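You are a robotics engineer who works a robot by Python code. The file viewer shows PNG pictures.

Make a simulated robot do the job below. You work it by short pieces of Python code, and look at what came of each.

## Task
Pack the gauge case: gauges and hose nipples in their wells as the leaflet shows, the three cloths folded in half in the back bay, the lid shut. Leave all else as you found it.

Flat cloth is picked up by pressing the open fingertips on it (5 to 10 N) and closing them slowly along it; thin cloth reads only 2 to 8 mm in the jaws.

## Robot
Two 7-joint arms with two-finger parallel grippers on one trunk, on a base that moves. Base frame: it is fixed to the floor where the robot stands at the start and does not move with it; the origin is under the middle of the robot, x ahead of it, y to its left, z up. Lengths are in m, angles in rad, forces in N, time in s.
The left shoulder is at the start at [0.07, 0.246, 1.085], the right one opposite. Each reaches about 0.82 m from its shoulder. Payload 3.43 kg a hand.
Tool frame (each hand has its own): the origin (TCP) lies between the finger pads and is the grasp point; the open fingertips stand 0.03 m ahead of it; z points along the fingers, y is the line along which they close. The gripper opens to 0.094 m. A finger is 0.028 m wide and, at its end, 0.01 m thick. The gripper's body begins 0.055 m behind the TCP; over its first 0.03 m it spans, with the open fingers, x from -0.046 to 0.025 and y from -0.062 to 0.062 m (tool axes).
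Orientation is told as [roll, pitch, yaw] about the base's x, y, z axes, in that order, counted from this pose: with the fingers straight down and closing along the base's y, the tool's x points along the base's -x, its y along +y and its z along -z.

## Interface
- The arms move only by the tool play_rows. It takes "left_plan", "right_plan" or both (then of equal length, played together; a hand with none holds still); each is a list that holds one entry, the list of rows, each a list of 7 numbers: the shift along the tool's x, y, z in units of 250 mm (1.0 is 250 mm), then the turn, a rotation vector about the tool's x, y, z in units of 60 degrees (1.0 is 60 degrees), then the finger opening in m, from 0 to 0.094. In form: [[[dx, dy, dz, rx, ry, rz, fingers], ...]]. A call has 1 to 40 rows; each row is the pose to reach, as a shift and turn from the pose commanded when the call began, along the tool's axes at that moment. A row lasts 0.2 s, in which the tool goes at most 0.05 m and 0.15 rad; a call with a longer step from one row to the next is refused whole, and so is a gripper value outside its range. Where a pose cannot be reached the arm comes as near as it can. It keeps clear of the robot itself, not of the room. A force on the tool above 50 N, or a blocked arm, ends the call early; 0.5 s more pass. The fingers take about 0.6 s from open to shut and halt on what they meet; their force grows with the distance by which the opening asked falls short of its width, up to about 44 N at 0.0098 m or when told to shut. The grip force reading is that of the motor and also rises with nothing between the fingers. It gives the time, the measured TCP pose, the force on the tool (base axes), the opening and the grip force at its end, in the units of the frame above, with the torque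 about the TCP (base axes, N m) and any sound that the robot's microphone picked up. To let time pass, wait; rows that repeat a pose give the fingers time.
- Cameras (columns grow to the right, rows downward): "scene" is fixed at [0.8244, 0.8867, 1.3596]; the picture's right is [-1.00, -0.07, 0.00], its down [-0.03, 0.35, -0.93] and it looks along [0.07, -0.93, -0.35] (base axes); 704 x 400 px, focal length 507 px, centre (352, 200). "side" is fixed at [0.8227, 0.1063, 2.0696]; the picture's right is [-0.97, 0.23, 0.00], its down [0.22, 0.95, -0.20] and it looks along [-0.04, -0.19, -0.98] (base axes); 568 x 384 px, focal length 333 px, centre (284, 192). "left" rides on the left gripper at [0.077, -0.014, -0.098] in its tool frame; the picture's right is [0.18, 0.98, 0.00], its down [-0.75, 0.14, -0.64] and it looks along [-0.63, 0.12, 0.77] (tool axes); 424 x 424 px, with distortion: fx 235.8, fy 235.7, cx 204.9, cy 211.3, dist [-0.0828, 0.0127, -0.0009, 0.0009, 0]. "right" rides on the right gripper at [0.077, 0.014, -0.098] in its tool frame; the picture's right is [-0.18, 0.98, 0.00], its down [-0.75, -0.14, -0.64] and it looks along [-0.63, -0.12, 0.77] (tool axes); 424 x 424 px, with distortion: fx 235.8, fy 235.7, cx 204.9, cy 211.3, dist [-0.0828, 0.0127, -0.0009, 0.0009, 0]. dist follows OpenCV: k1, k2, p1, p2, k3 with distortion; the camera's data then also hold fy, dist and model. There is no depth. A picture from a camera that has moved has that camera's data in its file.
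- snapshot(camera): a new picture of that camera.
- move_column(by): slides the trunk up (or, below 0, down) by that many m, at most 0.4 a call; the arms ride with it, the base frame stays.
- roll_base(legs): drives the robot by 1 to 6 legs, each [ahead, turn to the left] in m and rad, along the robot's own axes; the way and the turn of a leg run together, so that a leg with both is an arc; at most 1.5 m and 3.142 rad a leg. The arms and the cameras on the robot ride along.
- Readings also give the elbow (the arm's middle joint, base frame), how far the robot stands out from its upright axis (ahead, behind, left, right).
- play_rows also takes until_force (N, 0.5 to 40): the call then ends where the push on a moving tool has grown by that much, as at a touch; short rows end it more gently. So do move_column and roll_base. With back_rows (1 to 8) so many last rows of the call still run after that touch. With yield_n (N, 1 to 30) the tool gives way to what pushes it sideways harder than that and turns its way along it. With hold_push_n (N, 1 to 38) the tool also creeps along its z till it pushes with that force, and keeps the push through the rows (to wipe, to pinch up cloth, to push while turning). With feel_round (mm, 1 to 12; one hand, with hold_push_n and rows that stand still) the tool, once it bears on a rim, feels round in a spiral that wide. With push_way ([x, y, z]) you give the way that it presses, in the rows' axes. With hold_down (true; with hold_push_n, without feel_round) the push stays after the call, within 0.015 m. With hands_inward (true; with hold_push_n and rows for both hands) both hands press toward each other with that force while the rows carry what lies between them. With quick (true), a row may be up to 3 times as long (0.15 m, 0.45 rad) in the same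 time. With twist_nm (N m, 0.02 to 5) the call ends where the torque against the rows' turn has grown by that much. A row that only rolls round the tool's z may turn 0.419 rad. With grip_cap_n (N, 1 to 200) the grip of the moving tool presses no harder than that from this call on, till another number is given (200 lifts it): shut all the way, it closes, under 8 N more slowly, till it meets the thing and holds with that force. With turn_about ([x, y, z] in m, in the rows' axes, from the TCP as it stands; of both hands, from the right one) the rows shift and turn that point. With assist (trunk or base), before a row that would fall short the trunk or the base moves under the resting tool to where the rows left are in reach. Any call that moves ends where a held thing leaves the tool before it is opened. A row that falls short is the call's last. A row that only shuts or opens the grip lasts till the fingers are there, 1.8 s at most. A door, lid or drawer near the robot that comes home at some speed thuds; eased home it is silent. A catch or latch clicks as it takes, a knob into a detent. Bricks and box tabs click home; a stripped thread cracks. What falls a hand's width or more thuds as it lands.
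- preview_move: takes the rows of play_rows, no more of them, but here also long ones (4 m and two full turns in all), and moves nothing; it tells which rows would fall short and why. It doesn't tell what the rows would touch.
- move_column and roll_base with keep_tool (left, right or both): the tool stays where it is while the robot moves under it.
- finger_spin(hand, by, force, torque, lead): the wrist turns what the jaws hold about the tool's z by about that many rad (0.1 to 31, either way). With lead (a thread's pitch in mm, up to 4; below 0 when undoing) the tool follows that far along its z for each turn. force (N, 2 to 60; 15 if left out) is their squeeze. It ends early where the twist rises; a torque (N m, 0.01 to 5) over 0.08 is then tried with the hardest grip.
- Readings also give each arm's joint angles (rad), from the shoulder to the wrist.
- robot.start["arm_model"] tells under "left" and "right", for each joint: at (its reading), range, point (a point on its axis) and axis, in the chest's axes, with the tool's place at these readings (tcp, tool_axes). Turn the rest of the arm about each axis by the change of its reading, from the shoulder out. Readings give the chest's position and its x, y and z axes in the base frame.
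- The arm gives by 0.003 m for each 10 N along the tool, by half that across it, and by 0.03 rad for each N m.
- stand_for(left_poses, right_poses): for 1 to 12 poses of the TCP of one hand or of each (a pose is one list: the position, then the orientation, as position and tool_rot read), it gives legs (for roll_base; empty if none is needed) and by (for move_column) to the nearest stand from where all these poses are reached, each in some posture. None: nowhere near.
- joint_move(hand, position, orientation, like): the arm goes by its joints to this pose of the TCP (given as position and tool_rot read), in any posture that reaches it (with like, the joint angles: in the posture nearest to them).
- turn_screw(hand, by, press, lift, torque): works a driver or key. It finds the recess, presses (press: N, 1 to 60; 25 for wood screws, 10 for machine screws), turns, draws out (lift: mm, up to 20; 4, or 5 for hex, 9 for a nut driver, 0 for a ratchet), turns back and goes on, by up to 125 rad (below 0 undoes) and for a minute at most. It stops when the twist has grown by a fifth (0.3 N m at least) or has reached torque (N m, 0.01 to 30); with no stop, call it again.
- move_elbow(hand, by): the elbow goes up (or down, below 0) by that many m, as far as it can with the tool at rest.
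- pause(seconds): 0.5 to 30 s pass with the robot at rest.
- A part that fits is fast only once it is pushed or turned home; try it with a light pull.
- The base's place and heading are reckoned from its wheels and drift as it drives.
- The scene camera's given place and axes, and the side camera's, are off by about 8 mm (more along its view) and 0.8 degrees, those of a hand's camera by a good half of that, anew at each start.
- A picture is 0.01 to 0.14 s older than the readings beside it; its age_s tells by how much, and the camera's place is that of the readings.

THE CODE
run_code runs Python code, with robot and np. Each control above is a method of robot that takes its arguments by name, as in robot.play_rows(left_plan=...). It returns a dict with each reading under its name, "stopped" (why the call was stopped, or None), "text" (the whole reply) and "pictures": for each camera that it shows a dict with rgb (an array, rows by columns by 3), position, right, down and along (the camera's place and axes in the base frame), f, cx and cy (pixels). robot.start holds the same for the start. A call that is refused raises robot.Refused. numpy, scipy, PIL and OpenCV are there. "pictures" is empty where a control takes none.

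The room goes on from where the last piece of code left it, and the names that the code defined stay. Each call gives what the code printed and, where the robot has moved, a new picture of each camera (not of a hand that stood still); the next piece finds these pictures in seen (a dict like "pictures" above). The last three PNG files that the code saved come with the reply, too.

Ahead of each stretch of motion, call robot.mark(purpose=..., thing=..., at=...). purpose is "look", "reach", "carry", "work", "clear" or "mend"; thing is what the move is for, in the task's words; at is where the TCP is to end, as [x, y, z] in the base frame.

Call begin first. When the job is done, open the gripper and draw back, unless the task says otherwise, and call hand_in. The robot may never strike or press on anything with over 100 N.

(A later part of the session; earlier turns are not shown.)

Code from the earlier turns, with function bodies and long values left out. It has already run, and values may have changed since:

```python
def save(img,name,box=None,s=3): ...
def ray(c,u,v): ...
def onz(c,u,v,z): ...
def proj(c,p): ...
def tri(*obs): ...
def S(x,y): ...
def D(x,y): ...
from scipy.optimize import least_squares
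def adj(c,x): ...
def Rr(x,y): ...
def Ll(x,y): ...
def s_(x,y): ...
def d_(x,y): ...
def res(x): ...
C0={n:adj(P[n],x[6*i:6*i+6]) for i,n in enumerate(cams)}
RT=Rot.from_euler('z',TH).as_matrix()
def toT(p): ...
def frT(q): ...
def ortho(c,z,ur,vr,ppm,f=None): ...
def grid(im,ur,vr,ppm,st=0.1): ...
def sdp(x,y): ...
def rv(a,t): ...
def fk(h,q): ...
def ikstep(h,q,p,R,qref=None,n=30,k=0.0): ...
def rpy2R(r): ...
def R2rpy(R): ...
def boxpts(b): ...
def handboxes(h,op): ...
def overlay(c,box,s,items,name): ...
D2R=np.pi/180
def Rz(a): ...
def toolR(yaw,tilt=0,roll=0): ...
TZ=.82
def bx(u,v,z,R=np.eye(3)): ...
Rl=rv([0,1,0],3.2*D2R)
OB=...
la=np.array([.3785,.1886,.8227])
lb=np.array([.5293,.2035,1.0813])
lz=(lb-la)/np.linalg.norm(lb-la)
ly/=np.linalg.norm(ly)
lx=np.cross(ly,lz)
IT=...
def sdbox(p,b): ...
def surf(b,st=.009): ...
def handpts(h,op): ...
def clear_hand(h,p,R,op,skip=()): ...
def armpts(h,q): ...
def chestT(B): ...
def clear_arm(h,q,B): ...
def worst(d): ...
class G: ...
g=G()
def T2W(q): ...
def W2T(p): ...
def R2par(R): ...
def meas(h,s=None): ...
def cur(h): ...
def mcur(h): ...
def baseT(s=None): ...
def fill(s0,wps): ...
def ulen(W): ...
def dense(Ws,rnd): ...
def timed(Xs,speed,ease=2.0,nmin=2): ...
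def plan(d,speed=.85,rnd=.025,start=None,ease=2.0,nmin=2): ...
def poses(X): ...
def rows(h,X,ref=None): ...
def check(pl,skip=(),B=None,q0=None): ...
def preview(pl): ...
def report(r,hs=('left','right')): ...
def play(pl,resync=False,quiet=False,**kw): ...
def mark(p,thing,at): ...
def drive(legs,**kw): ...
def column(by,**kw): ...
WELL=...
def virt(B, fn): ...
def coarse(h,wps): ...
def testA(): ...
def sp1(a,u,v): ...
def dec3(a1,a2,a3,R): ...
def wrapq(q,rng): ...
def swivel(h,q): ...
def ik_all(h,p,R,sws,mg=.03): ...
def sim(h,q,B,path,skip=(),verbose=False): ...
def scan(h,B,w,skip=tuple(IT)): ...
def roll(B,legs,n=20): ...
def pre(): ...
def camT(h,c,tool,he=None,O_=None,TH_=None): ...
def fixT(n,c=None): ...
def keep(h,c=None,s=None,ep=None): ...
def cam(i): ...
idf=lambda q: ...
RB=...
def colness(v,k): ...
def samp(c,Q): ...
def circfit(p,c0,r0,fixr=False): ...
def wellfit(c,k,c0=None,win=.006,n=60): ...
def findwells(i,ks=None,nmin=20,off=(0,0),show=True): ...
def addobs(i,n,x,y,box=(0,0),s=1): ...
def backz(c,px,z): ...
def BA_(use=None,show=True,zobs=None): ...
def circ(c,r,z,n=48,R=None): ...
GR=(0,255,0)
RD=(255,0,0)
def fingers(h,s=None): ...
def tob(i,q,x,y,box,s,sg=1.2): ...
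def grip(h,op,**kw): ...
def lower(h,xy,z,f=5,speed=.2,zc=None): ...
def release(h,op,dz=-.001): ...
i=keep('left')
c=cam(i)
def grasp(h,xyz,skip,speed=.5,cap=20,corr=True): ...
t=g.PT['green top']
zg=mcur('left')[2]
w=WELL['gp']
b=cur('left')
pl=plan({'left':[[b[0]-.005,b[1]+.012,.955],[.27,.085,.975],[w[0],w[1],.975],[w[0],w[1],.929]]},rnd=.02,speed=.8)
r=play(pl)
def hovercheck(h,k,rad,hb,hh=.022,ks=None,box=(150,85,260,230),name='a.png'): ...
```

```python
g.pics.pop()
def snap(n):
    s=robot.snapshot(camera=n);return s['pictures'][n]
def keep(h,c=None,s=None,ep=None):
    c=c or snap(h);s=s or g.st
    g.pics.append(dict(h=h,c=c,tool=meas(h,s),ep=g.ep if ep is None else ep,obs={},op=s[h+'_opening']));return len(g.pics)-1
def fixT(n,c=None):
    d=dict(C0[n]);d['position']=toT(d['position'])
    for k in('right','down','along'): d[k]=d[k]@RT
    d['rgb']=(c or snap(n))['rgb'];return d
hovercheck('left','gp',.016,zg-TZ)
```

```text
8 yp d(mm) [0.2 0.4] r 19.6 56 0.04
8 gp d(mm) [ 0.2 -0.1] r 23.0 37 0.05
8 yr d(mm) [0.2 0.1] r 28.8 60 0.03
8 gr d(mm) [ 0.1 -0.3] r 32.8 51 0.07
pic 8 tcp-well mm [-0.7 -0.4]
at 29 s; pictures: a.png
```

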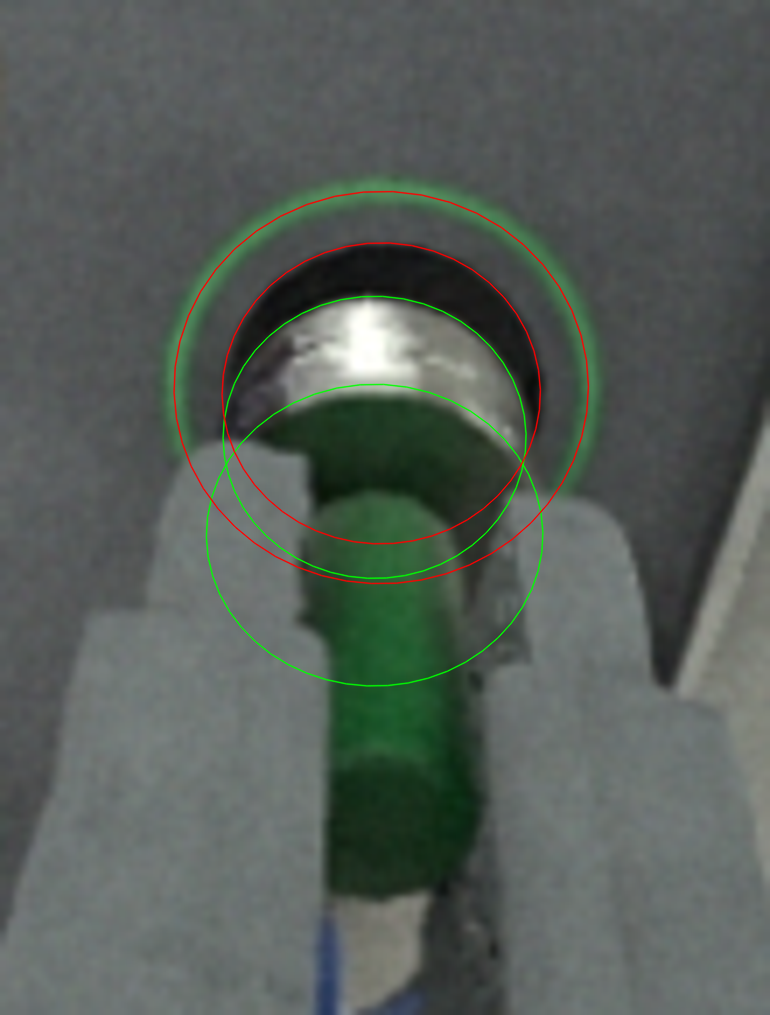

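```python
r=lower('left',(w[0]+.0001,w[1]+.0004),.898)
print('bottom z',mcur('left')[2]-(zg-TZ))
assert mcur('left')[2]-(zg-TZ)<.841
mark('clear','green plug gauge',cur('left')+[0,0,.07,0,0,0,0])
r=grip('left',.04)
IT['gp_']=(*WELL['gp'],.01,.082)
BA_()
b=(.3875,-.451)
its=[(circ(b,.013,TZ),GR,True),(circ(b,.013,TZ+.022),GR,True),(circ(b,.008,TZ+.065),RD,True)]
n=g.PT['nip3'];print(n);its+=[(circ(n,.0125,TZ),GR,True),(circ(n,.0125,TZ+.022),GR,True),(circ(n,.007,n[2]),RD,True)]
overlay(cam(3),(130,120,200,210),10,its,'a.png');overlay(cam(1),(130,225,190,270),12,its,'b.png')
```

```text
resync left [-0.0002  0.0001  0.006 ]
STOPPED: stopped in row 5 (left hand): the force on the tool changed by as much as was asked; the commanded pose now lies on the row's line, as far along as the tool got
left at [  0.1282  -0.1567   0.904  -89.9873  -0.1719  -0.       0.0154] cmd-meas [0. 0. 0. 0. 0. 0.] F [ 0.3  0.2 -1.3] grip 17.4 q [2.201, 0.15, 1.122, 1.998, -0.723, -1.253, 0.485]
t 31.4 base [-0.2021 -0.0754 -7.924   1.084 ] {"left joints allow a turn about the tool's z of": [4.363, -2.967], 'stopped in row 5 (left hand)': "the force on the tool changed by as much as was asked; the commanded pose now lies on the row's line, as far along as the tool got"}
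bottom z 0.8382
left at [  0.128   -0.1567   0.9041 -89.9873  -0.1719  -0.       0.0404] cmd-meas [ 0.0002 -0.     -0.0001  0.     -0.     -0.    ] F [0.3 0.2 0. ] grip 0.0 q [2.201, 0.15, 1.122, 1.997, -0.724, -1.253, 0.485]
t 32.0 base [-0.2024 -0.0752 -7.924   1.0842] {'left_mean force': [0.27, 0.07, -0.69], 'right_mean force': [-0.45, 0.84, -0.49], "left joints allow a turn about the tool's z of": [4.363, -2.967]}
rms 0.28 ZW 0.8526 +- 0.0014
left [-2.4  0.5  0.6 -5.8 -0.9 -0. ] +- [0.7 0.5 1.3 1.7 1.7 1.6]
right [-2.4  1.8  0.7  1.7 -2.7 -4.3] +- [1.6 1.6 1.8 3.  3.  2.3]
{1: (array([ 0.0014, -0.0001]), np.float64(-0.0114))}
max pic slack [0.0001 0.0002 0.0003 0.0002 0.0003 0.0003]
[ 0.3418 -0.4782  0.8735]
at 32 s; pictures: scene, left, side, a.png, b.png
```

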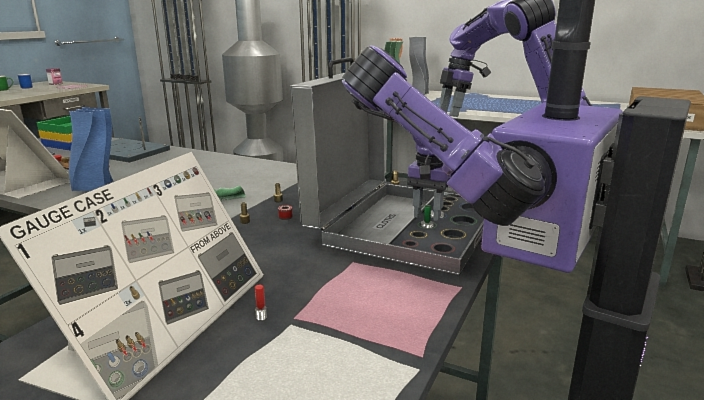

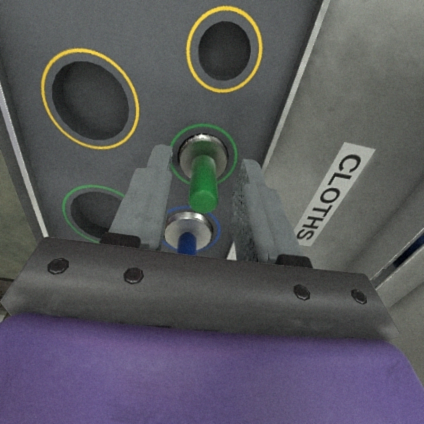

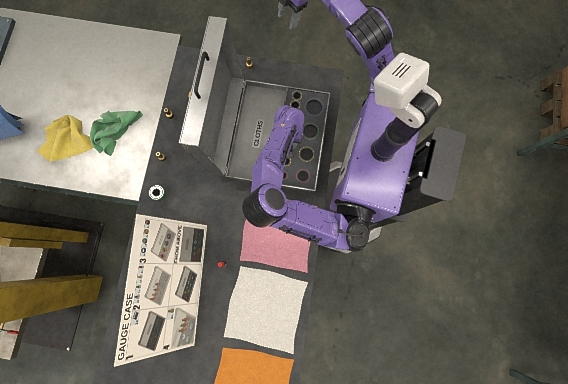

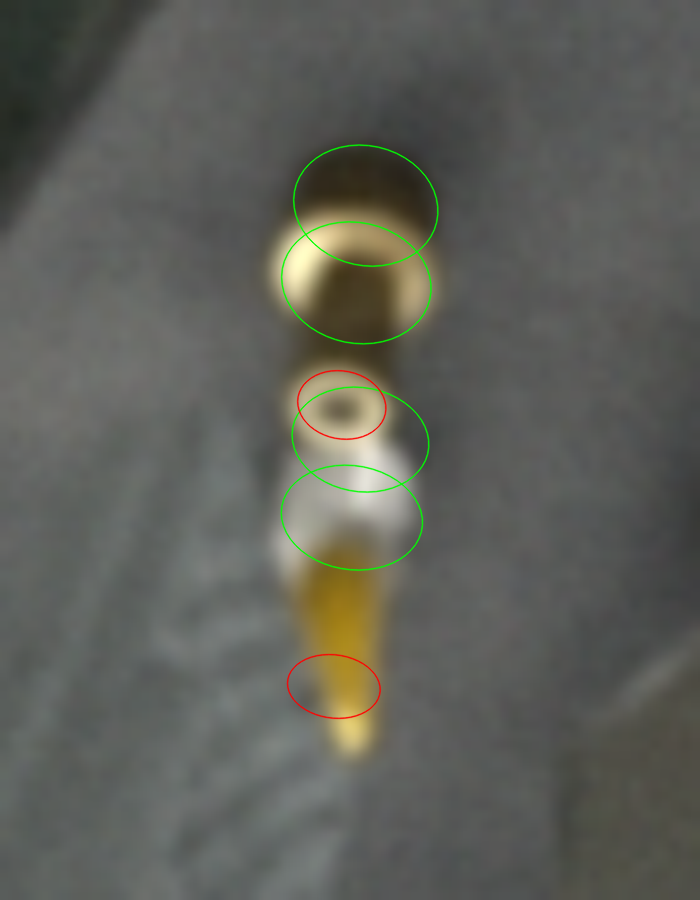

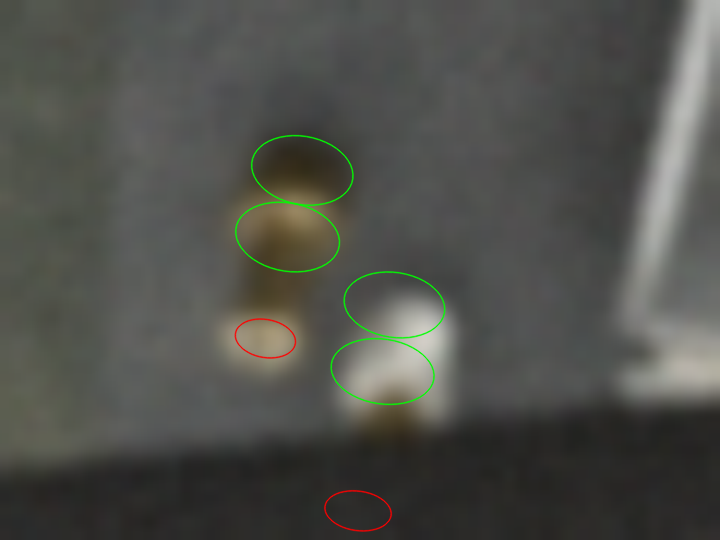

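```python
for k in g.PT: print(k,g.PT[k])
OB['case']=bx((0,.339),(-.395,.004),(TZ,.859));OB['lid']=(np.array([.375,-.196,1.029]),np.array([.027,.202,.171]),Rl)
OB['leaflet']=((la+lb)/2+ly*.21+lx*.003+[.001,.003,0],np.array([.005,.21,.152]),np.c_[lx,ly,lz])
for k,n in(('rp','red plug top'),('n1','nip1'),('n2','nip2'),('n3','nip3'),('gr','gr top')): IT[k]=(*g.PT[n][:2],*IT[k][2:])
IT['yp']=(.395,-.446,.013,.066)
b=cur('left');t=g.PT['red plug top']
pl=plan({'left':[[b[0],b[1],.975,-90,0,0],[t[0]-.01,t[1]-.02,.975],[t[0],t[1],.932]],
         'right':[[.23,-.525,1.06,58,14,0],[.39,-.50,.985,90,20,0,.036],[.395,-.465,.937]]},rnd=.02)
check(pl,skip=('gp_','rp'));print(preview(pl))
```

```text
pink far-right [0.232  0.0502 0.8198]
pink near-right [-0.0198  0.0534  0.8215]
pink far-left [0.2314 0.2992 0.8208]
white far-right [0.2246 0.3197 0.8201]
case near-left top [0.0008 0.0025 0.8593]
case near-right top [ 0.0014 -0.3943  0.8575]
case far-left top [0.3373 0.0043 0.8593]
case far-right [ 0.3382 -0.3921  0.8577]
red plug top [0.2895 0.3215 0.8863]
green top [0.4806 0.0602 0.8846]
blue top [0.4327 0.1426 0.8847]
nip1 [ 0.6011 -0.0348  0.8738]
nip2 [ 0.6132 -0.2123  0.8722]
nip3 [ 0.3418 -0.4782  0.8735]
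lid top [0.3582 0.003  1.1991]
lid top back [0.4098 0.0024 1.1981]
lid top r [ 0.358  -0.3976  1.1991]
table nr [-0.0443 -0.5219  0.8202]
gr top [0.5854 0.1055 0.8459]
  left 16 rows; ik err (0, np.float64(0.326), np.float64(0.423)) arm ('lid', 0.115) hand ('bp_', 0.051) q [ 2.66  1.52  0.56  1.86 -0.84 -2.   -0.46]
  right 16 rows; ik err (0, np.float64(0.45), np.float64(0.605)) arm ('lid', 0.046) hand ('yp', 0.023) q [ 2.   -0.01 -0.54  0.8   1.37 -1.79 -1.59]
every row is in reach
at 32 s; pictures: scene, side
```

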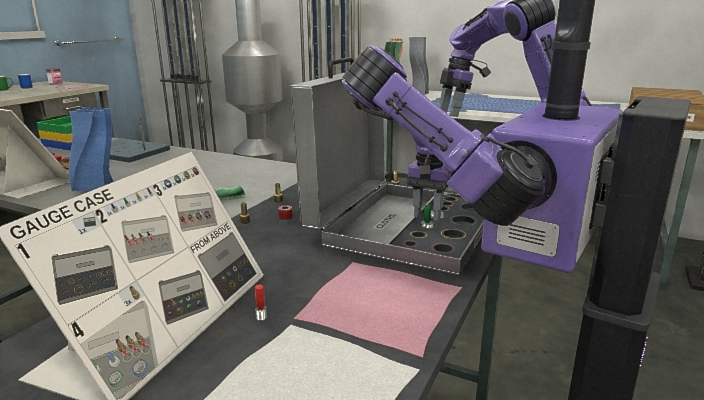

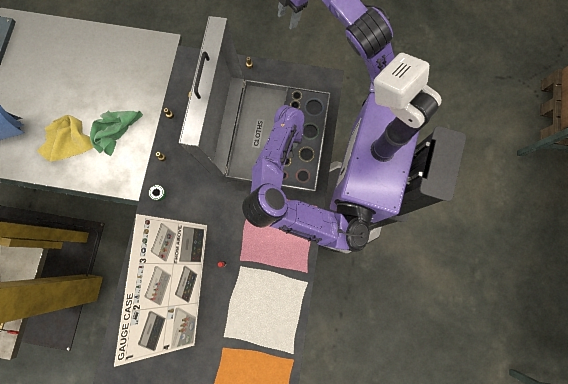

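```python
mark('reach','red and yellow plug gauges',[t[0],t[1],.886])
r=play(pl)
i=keep('left');c=cam(i);b=IT['rp'];print(i)
overlay(c,(160,95,260,195),8,[(circ(b,.01,TZ),GR,True),(circ(b,.01,TZ+.022),GR,True),(circ(b,.008,TZ+.065),RD,True)],'a.png')
i=keep('right');c=cam(i);b=IT['yp'];n=IT['n3'];print(i)
its=[(circ(b,.013,TZ),GR,True),(circ(b,.013,TZ+.022),GR,True),(circ(b,.008,TZ+.065),RD,True),(circ(n,.0125,TZ),GR,True),(circ(n,.0125,TZ+.02),GR,True),(circ(n,.007,.8735),RD,True)]
overlay(c,(140,40,320,220),6,its+fingers('right'),'b.png')
```

```text
left at [  0.2878   0.3226   0.9306 -89.952    0.4011   0.2292   0.0404] cmd-meas [ 0.0016 -0.0012  0.0014 -0.048  -0.4011 -0.2292] F [ 0.2 -0.   0.2] grip 0.0 q [2.522, 1.546, 0.709, 1.862, -0.852, -2.018, -0.452]
right at [ 0.3945 -0.4653  0.9363 89.8422 20.2827  0.2292  0.035 ] cmd-meas [ 0.0005  0.0003  0.0007  0.1578 -0.2827 -0.2292] F [-0.5  0.2  0.3] grip 0.0 q [2.03, 0.061, -0.372, 0.801, 1.168, -1.73, -1.567]
t 35.9 base [-0.2025 -0.075  -7.8886  1.0844] {"left joints allow a turn about the tool's z of": [2.443, -3.316], "right joints allow a turn about the tool's z of": [4.538, -1.396]}
9
10
at 36 s; pictures: scene, right, left, side, a.png, b.png
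```

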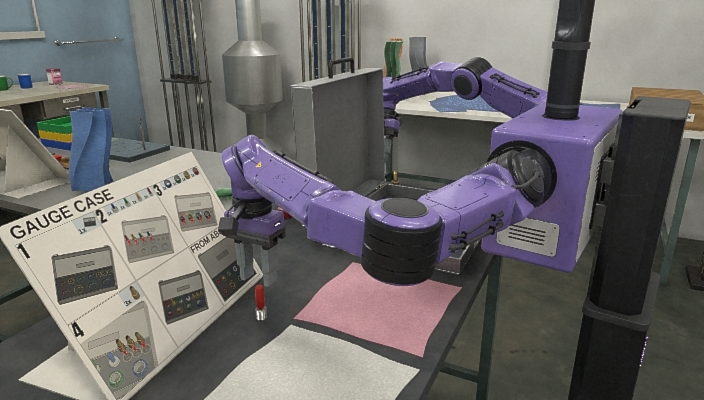

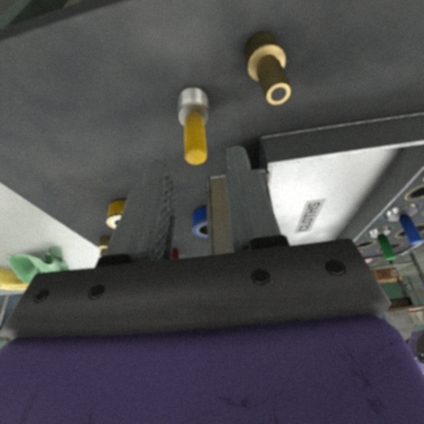

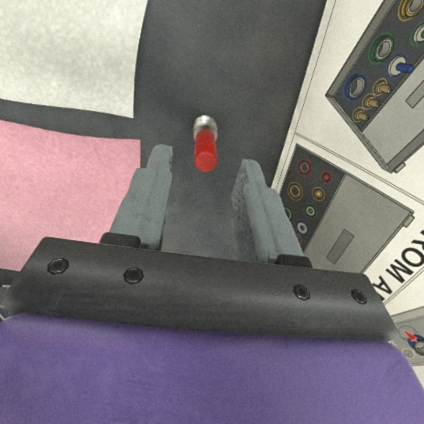

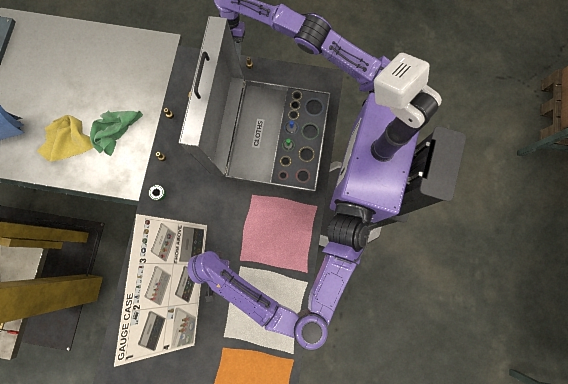

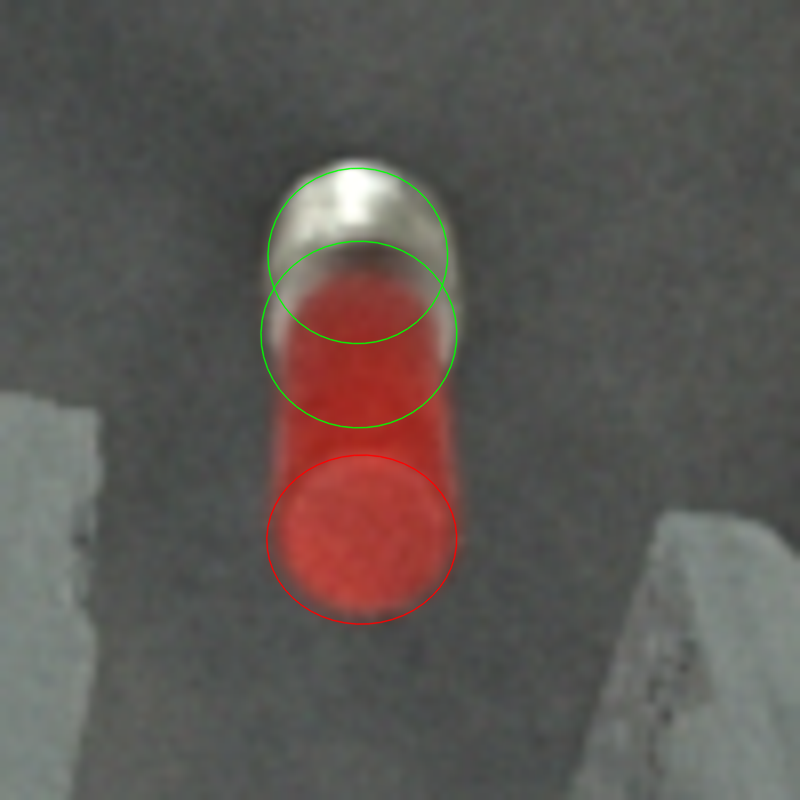

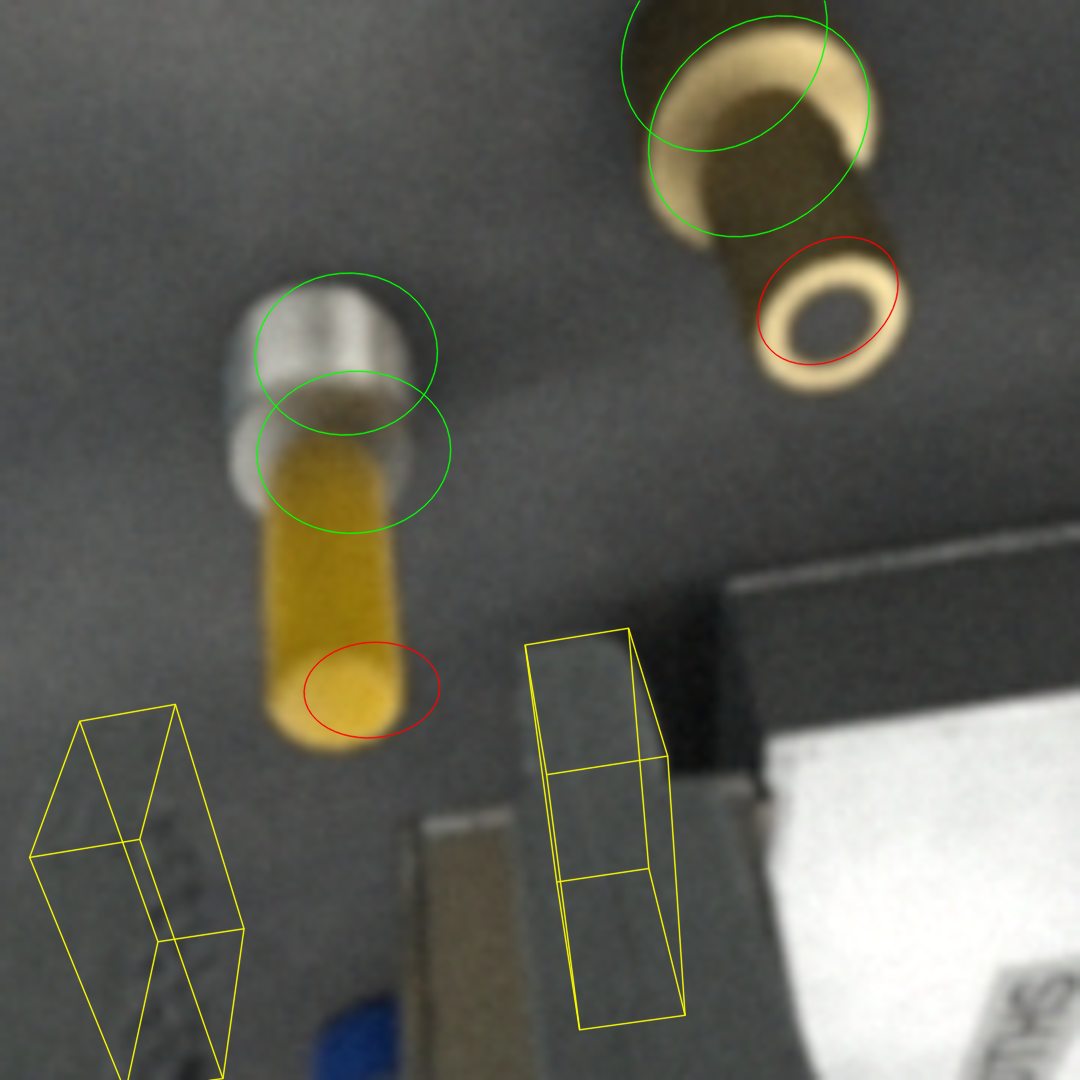

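```python
addobs(9,'red plug top',365,535,(160,95),8)
addobs(10,'nip3',832,322,(140,40),6)
addobs(10,'case far-right',766,741,(140,40),6)
tob(10,[.014,.0175+.0008,.03],516,646,(140,40),6,1.5)
g.zobs=[('red plug top',.885,.0007),('green top',.885,.0007),('blue top',.885,.0007)]
BA_()
c=cam(10);print(g.PT['nip3'],g.PT['red plug top'])
yp=onz(c,140+334/6-.5,40+701/6-.5,.885);print('yellow top',yp)
IT['yp']=(*yp[:2],.013,.066);b=yp;n=g.PT['nip3']
its=[(circ(b,.013,TZ),GR,True),(circ(b,.013,TZ+.022),GR,True),(circ(b,.008,TZ+.065),RD,True),(circ(n,.0125,TZ),GR,True),(circ(n,.0125,TZ+.02),GR,True),(circ(n,.007,n[2]),RD,True)]
overlay(c,(140,20,320,220),5,its+fingers('right'),'a.png')
save(c['rgb'],'b.png',(85,160,245,280),8)
```

```text
rms 0.29 ZW 0.8529 +- 0.0008
left [-2.3  0.4  0.3 -6.  -0.9 -0.1] +- [0.6 0.5 0.8 1.6 1.6 1.5]
right [-2.1  3.3  0.8  3.7 -4.2 -4.1] +- [1.  0.9 1.4 2.6 2.3 2. ]
{1: (array([0.0015, 0.    ]), np.float64(-0.0116))}
max pic slack [0.0001 0.0001 0.0002 0.0002 0.0003 0.0002]
[ 0.3406 -0.4774  0.8752] [0.2895 0.322  0.8852]
yellow top [ 0.3985 -0.4455  0.885 ]
at 36 s; pictures: a.png, b.png
```

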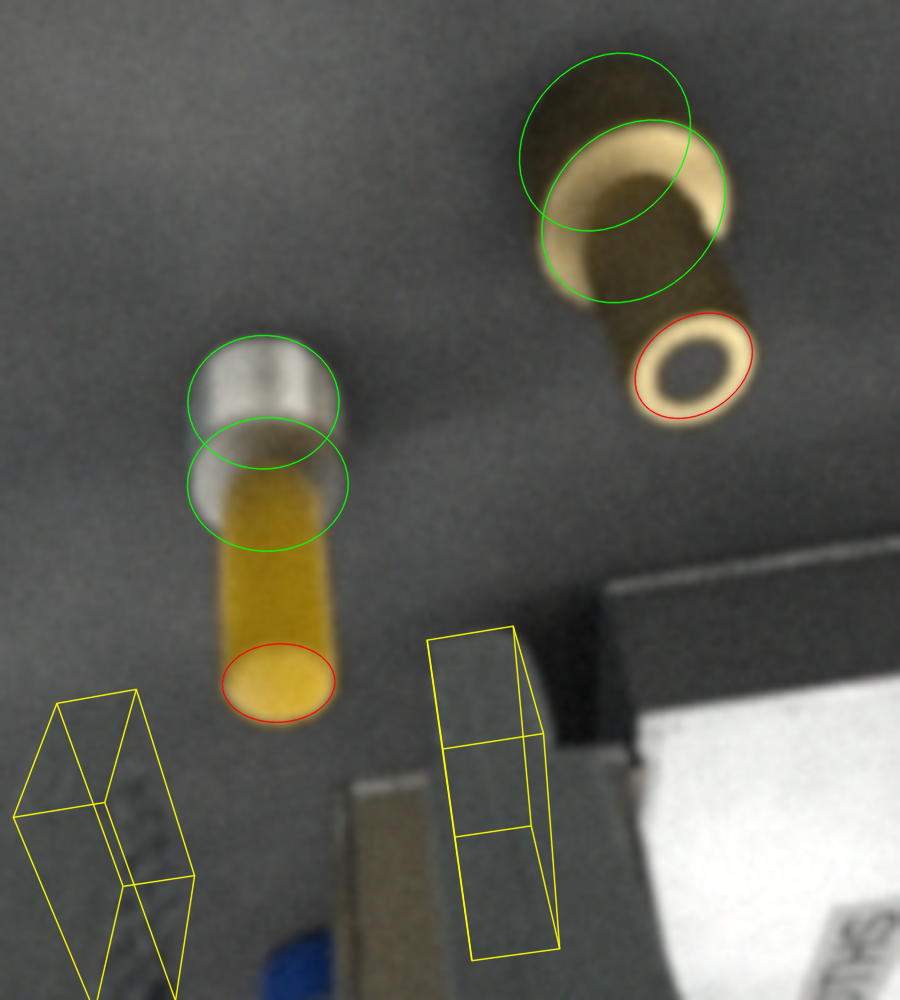

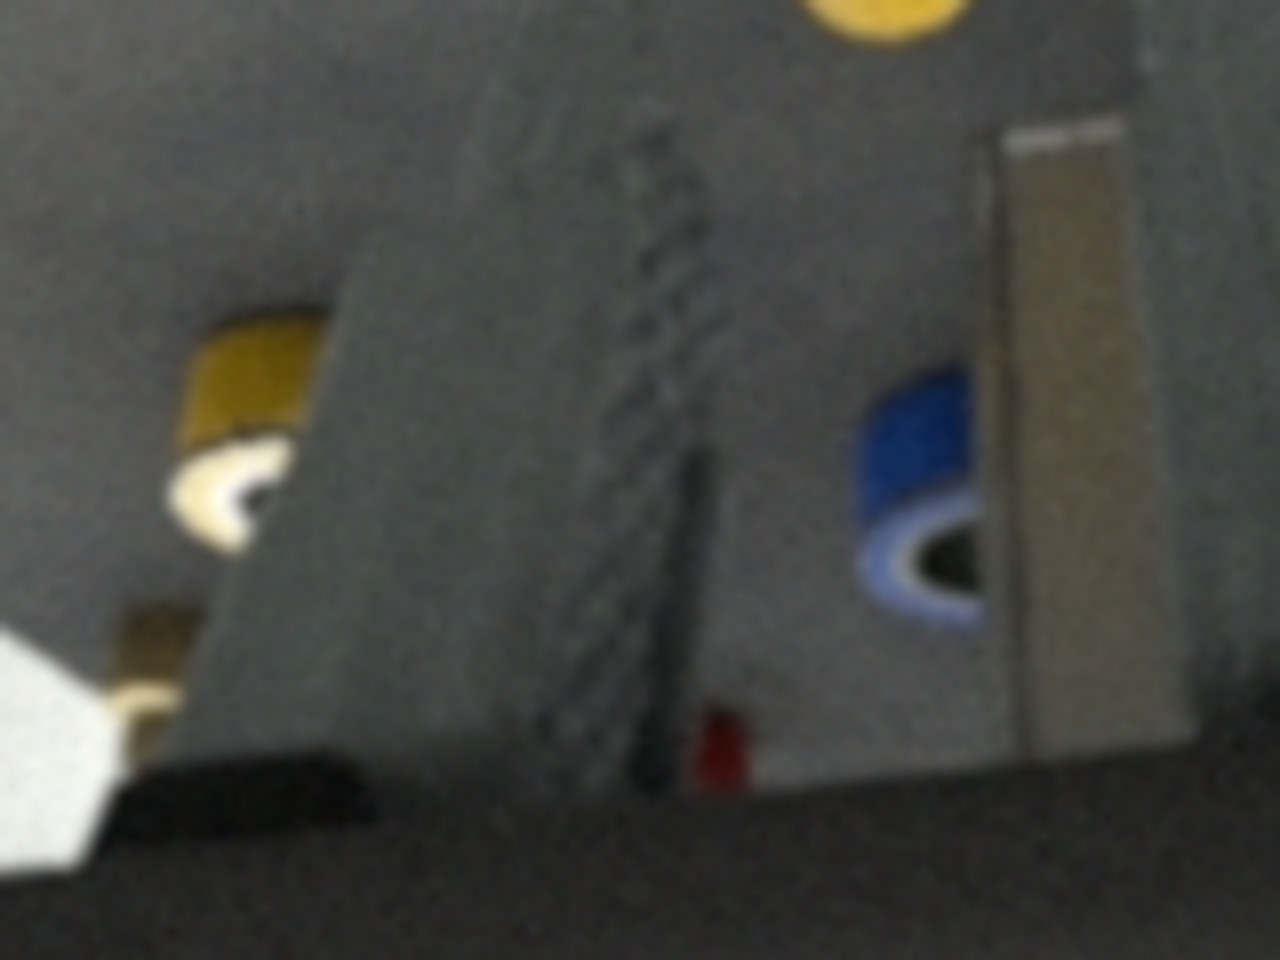

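```python
def bp_(x,y): return (85+x/8-.5,160+y/8-.5)
print('blue ring',onz(c,*bp_(995,556),.845),onz(c,*bp_(858,565),.845),'yellow ring',onz(c,*bp_(282,496),.845),onz(c,*bp_(170,495),.845))
print('lid back low corner',onz(c,*bp_(980,135),.857),onz(c,*bp_(1005,140),.857))
tr_=g.PT['red plug top']
ol=(cur('left')-mcur('left'))[:3]*.7;orr=(cur('right')-mcur('right'))[:3]*.7
yt=np.array([yp[0],yp[1]-.0045,.8845])
pl=plan({'left':[list(np.array([tr_[0],tr_[1],.8855])+ol)],'right':[list(yt+orr)]},speed=.45)
check(pl,skip=('rp','yp'))
for tl in (20,):print(clear_hand('right',yt,toolR(90,tl),.036,('yp',)))
```

```text
blue ring [ 0.4182 -0.2415  0.845 ] [ 0.4444 -0.2454  0.845 ] yellow ring [ 0.5351 -0.3023  0.845 ] [ 0.5534 -0.3081  0.845 ]
lid back low corner [ 0.398  -0.3856  0.857 ] [ 0.3951 -0.3838  0.857 ]
  left 5 rows; ik err (0, np.float64(0.422), np.float64(0.423)) arm ('leaflet', 0.135) hand ('leaflet', 0.053) q [ 2.82  1.47  0.24  1.86 -0.96 -1.77 -0.57]
  right 5 rows; ik err (0, np.float64(0.596), np.float64(0.598)) arm ('lid', 0.038) hand ('n3', 0.014) q [ 1.95  0.04 -0.35  0.82  1.13 -1.6  -1.64]
{'table': np.float64(0.10763259056008317), 'case': np.float64(0.09971365148680371), 'lid': np.float64(0.028630403343793687), 'handle': np.float64(0.2538125461742295), 'leaflet': np.float64(0.6191875474543165), 'rp': np.float64(0.7424792114469042), 'rr': np.float64(0.30673371118367954), 'gr': np.float64(0.5275574515743011), 'yr': np.float64(0.1264024571913319), 'n1': np.float64(0.41694716689201805), 'n2': np.float64(0.27228931003958945), 'n3': np.float64(0.013438020826503493), 'bp_': np.float64(0.3005229101353987), 'gp_': np.float64(0.35227915359123246)}
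at 36 s; pictures: none, as the robot has not moved
```

```python
IT['br']=(.416,-.24,.03,.025);IT['yr']=(.533,-.302,.022,.025)
OB['lid']=(np.array([.3765,-.196,1.029]),np.array([.0285,.202,.171]),Rl)
def closing(pl):
    out={}
    for h,X in pl.items():
        L=X[-1].copy();L[6]=0;out[h]=np.vstack([X,X[-1],L])
    return out
r=play(closing(pl),grip_cap_n=20)
g.held={}
def took(h,xy,z0=TZ):
    m=mcur(h);R=toolR(*m[3:6]);q=(np.r_[xy[:2],z0]-m[:3])@R;print('in tool',q);q[1]=0;g.held[h]=(q,R.T@[0,0,1])
took('left',tr_);took('right',yp)
def heldpts(h,rad,z):
    m=mcur(h);R=toolR(*m[3:6]);q,a=g.held[h];b=m[:3]+R@(q+a*z);return circ(b,rad,b[2])
for h,rad,nm in(('left',.01,'a.png'),('right',.013,'b.png')):
    i=keep(h);overlay(cam(i),(150,85,260,230),7,[(heldpts(h,rad,0),GR,True),(heldpts(h,rad,.022),GR,True),(heldpts(h,.008,.065),RD,True)],nm)
```

```text
left at [  0.2896   0.322    0.8851 -89.9371   0.4011   0.2292   0.0153] cmd-meas [ 0.001  -0.0008  0.0014 -0.048  -0.4011 -0.2292] F [ 0.  -0.8  0.7] grip 17.6 q [2.454, 1.543, 0.649, 1.861, -0.974, -1.841, -0.543]
right at [ 0.3984 -0.4496  0.8839 89.9143 19.9962  0.      0.0154] cmd-meas [ 0.0004 -0.0002  0.0011  0.1005  0.0038 -0.    ] F [-1.1  0.4  0.5] grip 16.7 q [1.955, 0.033, -0.356, 0.827, 1.143, -1.597, -1.641]
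t 39.1 base [-0.2027 -0.0752 -7.8767  1.0844] {'left_mean force': [0.01, -0.02, 0.24], 'right_mean force': [-0.87, 0.77, 0.38], "left joints allow a turn about the tool's z of": [2.443, -3.491], "right joints allow a turn about the tool's z of": [4.538, -1.396]}
in tool [ 0.0004 -0.0004  0.0651]
in tool [ 0.018  -0.      0.0614]
at 39 s; pictures: scene, right, left, side, a.png, b.png
```

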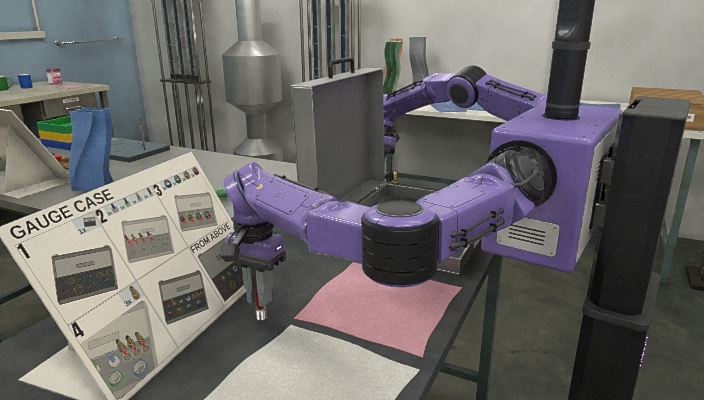

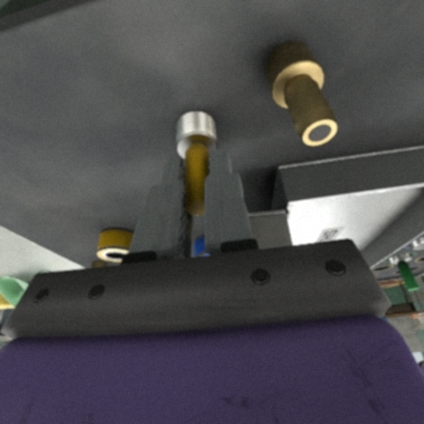

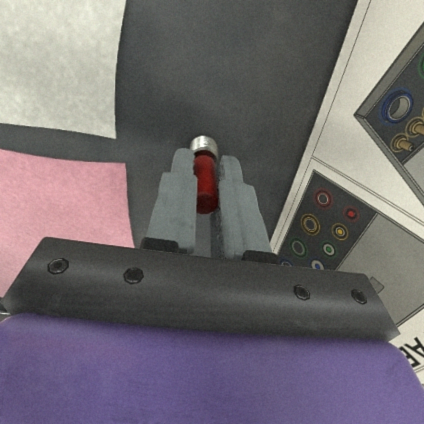

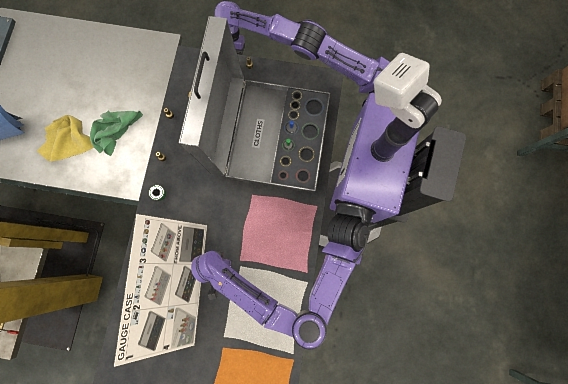

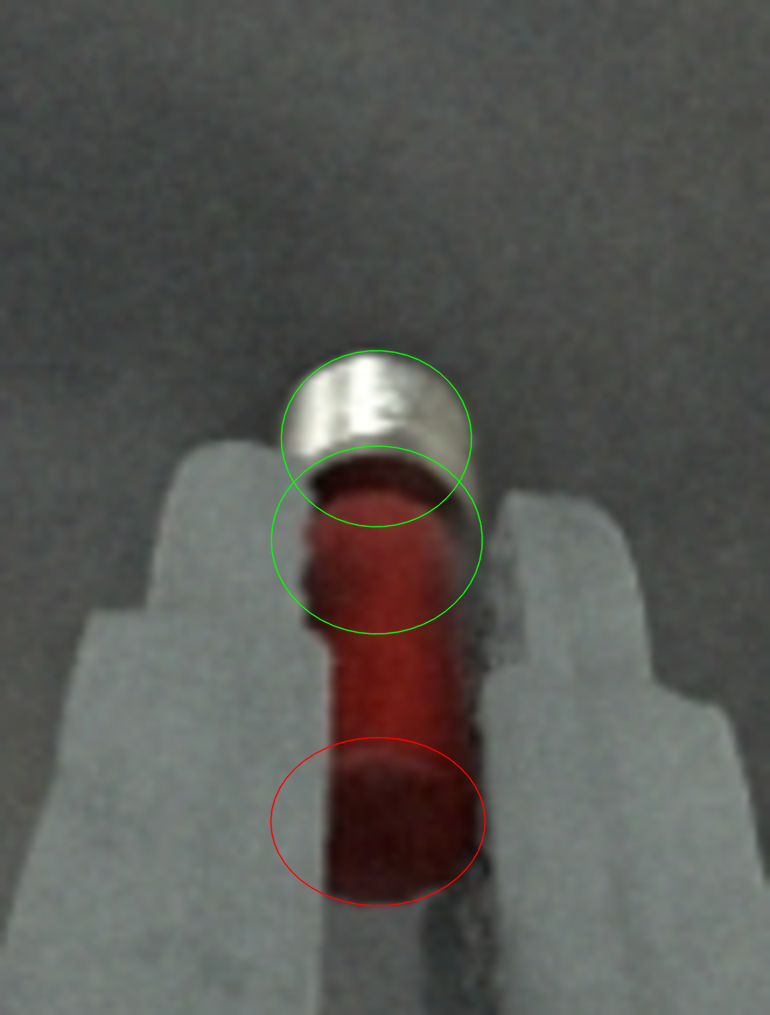

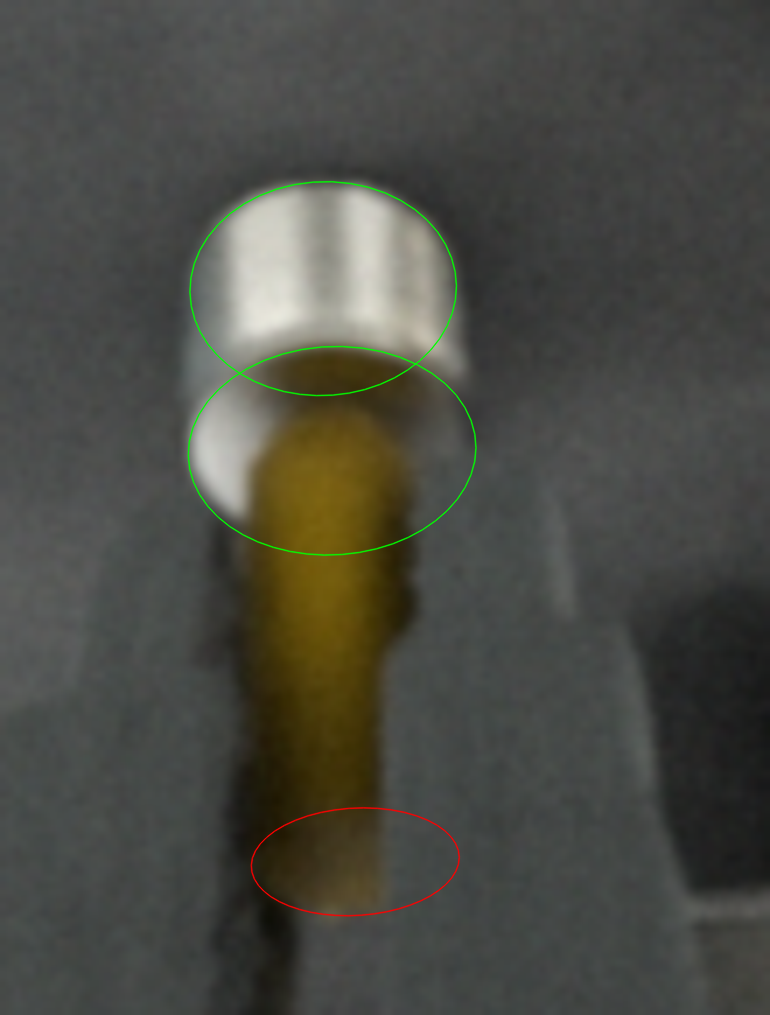

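```python
g.pics[-1]['obs']['nip3']=(319.5,132.3);g.pics[-1]['obs'].pop('nip3')
IT.pop('rp');IT.pop('yp')
def overw(h,k,yaw,dz=.011,tilt=None):
    # TCP pose that has the held part upright with its foot dz over the foam of well k
    q,a=g.held[h];tl=np.arctan2(a[0],-a[2])/D2R
    s=least_squares(lambda x:(toolR(yaw,*x)@a)[:2],[0,0]).x;R=toolR(yaw,*s)
    return list(np.r_[np.r_[WELL[k],g.ZW+dz]-R@q,yaw,s])
wl=overw('left','rp',-90);print(wl,overw('right','yp',75))
b=cur('left');br_=cur('right')
pl=plan({'left':[[b[0],b[1]-.005,.96],[.22,.17,.97],[wl[0],wl[1]+.005,.97,*wl[3:]],wl],
         'right':[[br_[0],br_[1]-.022,.965],[.27,-.485,.985,85],[.21,-.44,.985,80],[.2,-.42,.985]]},rnd=.018,speed=.8)
check(pl);print(preview(pl))
mark('carry','red plug gauge',[wl[0],wl[1],.903])
r=play(pl)
def hovercheck(h,k,rad,hh=.022,ks=None,box=(150,85,260,230),name='a.png',s=7):
    i=keep(h);findwells(i,ks);c=cam(i);w=WELL[k]
    overlay(c,box,s,[(heldpts(h,rad,0),GR,True),(heldpts(h,rad,hh),GR,True),(circ(w,RB[k]-.0053,g.ZW),RD,True),(circ(w,RB[k],g.ZW),RD,True)],name)
    print('pic',i,'foot-well mm',((heldpts(h,rad,0).mean(0)-np.r_[w,g.ZW])*1e3).round(1));return i
hovercheck('left','rp',.01)
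```

```text
[np.float64(0.1268543756799401), np.float64(-0.037368199681951646), np.float64(0.9289946353279562), np.float64(-90.0), np.float64(0.40108021676746525), np.float64(0.22918434070873675)] [np.float64(0.12634238922981542), np.float64(-0.09718835015787923), np.float64(0.927796149165071), np.float64(75.0), np.float64(19.996227049831543), np.float64(-7.897279048061345e-12)]
  left 15 rows; ik err (0, np.float64(0.295), np.float64(0.422)) arm ('leaflet', 0.139) hand ('leaflet', 0.075) q [ 2.51  0.49  0.89  2.34 -0.68 -1.16  0.27]
  right 15 rows; ik err (0, np.float64(0.396), np.float64(0.6)) arm ('lid', 0.04) hand ('n3', 0.031) q [ 2.77 -0.19 -0.42  1.97  1.1  -1.34 -1.91]
every row is in reach
left at [  0.1254  -0.0372   0.9281 -89.8798   0.5157   0.2865   0.0152] cmd-meas [ 0.0014 -0.0002  0.0009 -0.1202 -0.1146 -0.0573] F [ 0.3  0.3 -0.4] grip 17.5 q [2.325, 0.606, 1.044, 2.349, -0.77, -1.337, 0.429]
right at [ 0.1996 -0.4207  0.9838 80.1167 20.1108  0.1146  0.0154] cmd-meas [ 0.0004  0.0007  0.0012 -0.1167 -0.1108 -0.1146] F [-0.5  0.2 -1.4] grip 17.1 q [2.749, -0.223, -0.445, 1.97, 1.15, -1.374, -1.93]
t 42.7 base [-0.2026 -0.0757 -7.8738  1.0843] {"left joints allow a turn about the tool's z of": [4.363, -3.491], "right joints allow a turn about the tool's z of": [1.047, -2.443]}
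13 rp d(mm) [0.3 0. ] r 16.9 41 0.04
13 rr d(mm) [ 0.1 -0.1] r 25.3 60 0.03
13 yr d(mm) [-0.  -0.1] r 28.7 51 0.06
pic 13 foot-well mm [-1.3  0.  10.1]
at 43 s; pictures: scene, right, left, side, a.png
```

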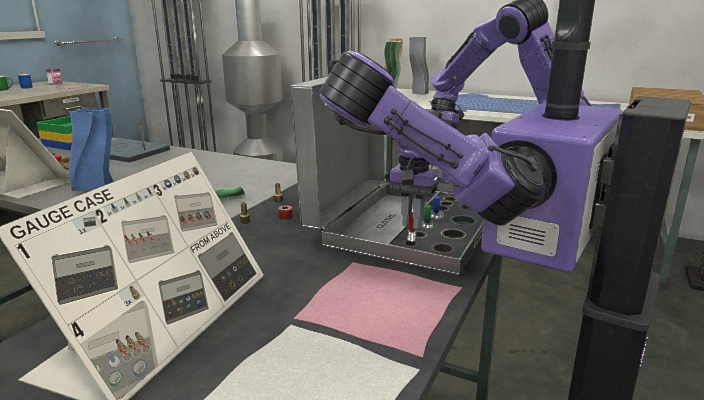

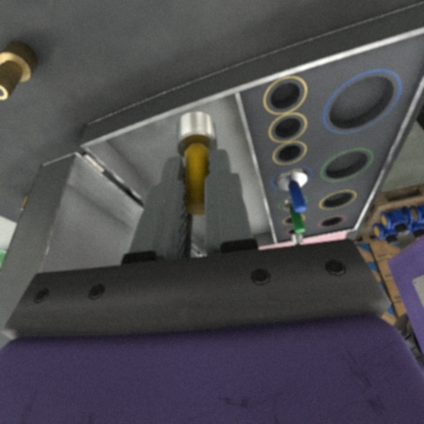

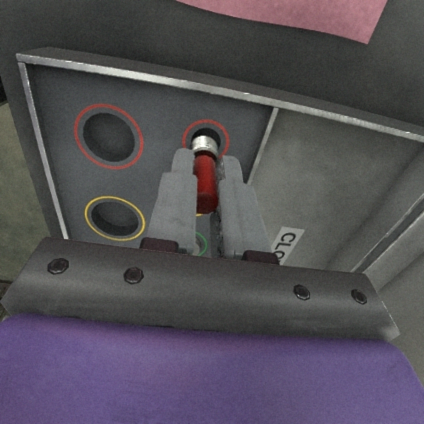

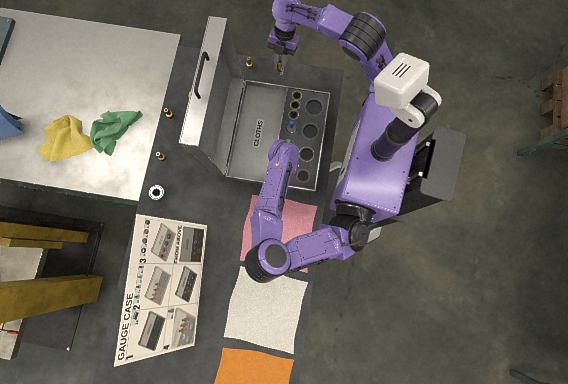

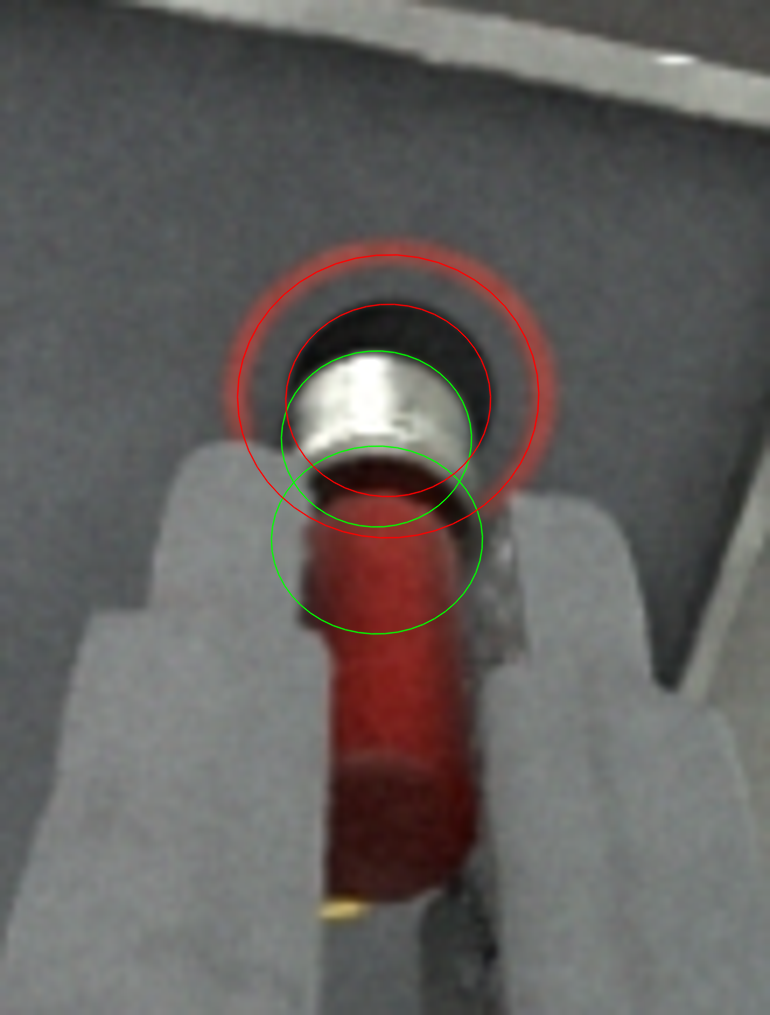

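```python
def insert(h,xy,depth=.021,f=5):
    foot=heldpts(h,.01,0).mean(0);b=cur(h);t=b[:2]+np.array(xy)-foot[:2];zt=b[2]-(foot[2]-g.ZW)-depth
    pl=plan({h:[[t[0],t[1],b[2]-.004],[t[0],t[1],zt]]},speed=.2,rnd=0,ease=1)
    r=play(pl,until_force=f);d=g.ZW-heldpts(h,.01,0).mean(0)[2];print('depth in well',round(d,4));return d
d=insert('left',WELL['rp']+np.array([.0002,0]))
assert d>.012
mark('clear','red plug gauge',cur('left')+[0,0,.07,0,0,0,0])
r=grip('left',.04)
IT['rp_']=(*WELL['rp'],.01,.082)
def ringpose(xy,yaw,tilt,deep=.012,xo=.005,top=.8455):
    # the tip's edge crosses the ring's side line `deep` under its top, at xo from the pad's middle
    R=toolR(yaw,tilt);return list(np.r_[np.r_[xy[:2],top-deep]-R@[xo,0,.03],yaw,tilt,0])
gr=g.PT['gr top'];print(gr)
for yaw,tl in((-8,20),(-8,24),(0,24),(-15,24)):
    w=ringpose(gr,yaw,tl);print(np.round(w,3),scan('left',baseT(),w),worst(clear_hand('left',np.array(w[:3]),toolR(*w[3:6]),.075,('gr','table'))))
```

```text
resync left [-0.0001  0.0002  0.0053]
STOPPED: stopped in row 5 (left hand): the force on the tool changed by as much as was asked; the commanded pose now lies on the row's line, as far along as the tool got
left at [  0.1282  -0.0372   0.9032 -89.8798   0.5157   0.2865   0.0152] cmd-meas [0. 0. 0. 0. 0. 0.] F [-0.   0.1  0.9] grip 17.3 q [2.264, 0.586, 1.011, 2.346, -0.869, -1.292, 0.445]
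t 44.7 base [-0.2027 -0.0753 -7.8738  1.0841] {"left joints allow a turn about the tool's z of": [4.363, -3.665], 'stopped in row 5 (left hand)': "the force on the tool changed by as much as was asked; the commanded pose now lies on the row's line, as far along as the tool got"}
depth in well 0.0148
left at [  0.1283  -0.0374   0.903  -89.8798   0.4011   0.2865   0.0402] cmd-meas [-0.0002  0.0001  0.0002 -0.      0.1146  0.    ] F [-0.3 -0.1  0.5] grip 0.1 q [2.264, 0.586, 1.011, 2.346, -0.871, -1.29, 0.445]
t 45.2 base [-0.2026 -0.0754 -7.8738  1.0842] {'left_mean force': [0.0, 0.05, 0.76], 'right_mean force': [-0.47, 0.42, -1.23], "left joints allow a turn about the tool's z of": [4.363, -3.665]}
[0.5853 0.1056 0.8462]
[ 0.58   0.106  0.863 -8.    20.     0.   ] (np.float64(0.618), [(np.float64(-0.9), 0.039), (np.float64(-0.6), 0.039), (np.float64(-0.3), 0.039), (np.float64(-0.0), 0.037), (np.float64(0.3), 0.035), (np.float64(0.6), 0.033), (np.float64(0.9), 0.031), (np.float64(1.2), 0.029), (np.float64(1.5), 0.028), (np.float64(1.8), 0.028), (np.float64(2.1), 0.029), (np.float64(2.4), 0.03)]) ('leaflet', 0.056)
[ 0.578  0.107  0.863 -8.    24.     0.   ] (np.float64(0.604), [(np.float64(-0.9), 0.032), (np.float64(-0.6), 0.036), (np.float64(-0.3), 0.036), (np.float64(-0.0), 0.036), (np.float64(0.3), 0.035), (np.float64(0.6), 0.032), (np.float64(0.9), 0.029), (np.float64(1.2), 0.027), (np.float64(1.5), 0.026), (np.float64(1.8), 0.025), (np.float64(2.1), 0.026), (np.float64(2.4), 0.028)]) ('leaflet', 0.053)
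[ 0.578  0.106  0.863  0.    24.     0.   ] (np.float64(0.604), [(np.float64(-0.9), 0.023), (np.float64(-0.6), 0.035), (np.float64(-0.3), 0.048), (np.float64(-0.0), 0.048), (np.float64(0.3), 0.046), (np.float64(0.6), 0.043), (np.float64(0.9), 0.04), (np.float64(1.2), 0.038), (np.float64(1.5), 0.037), (np.float64(1.8), 0.036), (np.float64(2.1), 0.037), (np.float64(2.4), 0.038)]) ('leaflet', 0.061)
[  0.578   0.108   0.863 -15.     24.      0.   ] (np.float64(0.606), [(np.float64(-0.9), 0.026), (np.float64(-0.6), 0.026), (np.float64(-0.3), 0.026), (np.float64(-0.0), 0.026), (np.float64(0.3), 0.025), (np.float64(0.6), 0.023), (np.float64(0.9), 0.02), (np.float64(1.2), 0.018), (np.float64(1.5), 0.017), (np.float64(1.8), 0.016), (np.float64(2.1), 0.017), (np.float64(2.4), 0.018)]) ('leaflet', 0.043)
at 45 s; pictures: scene, left, side
```

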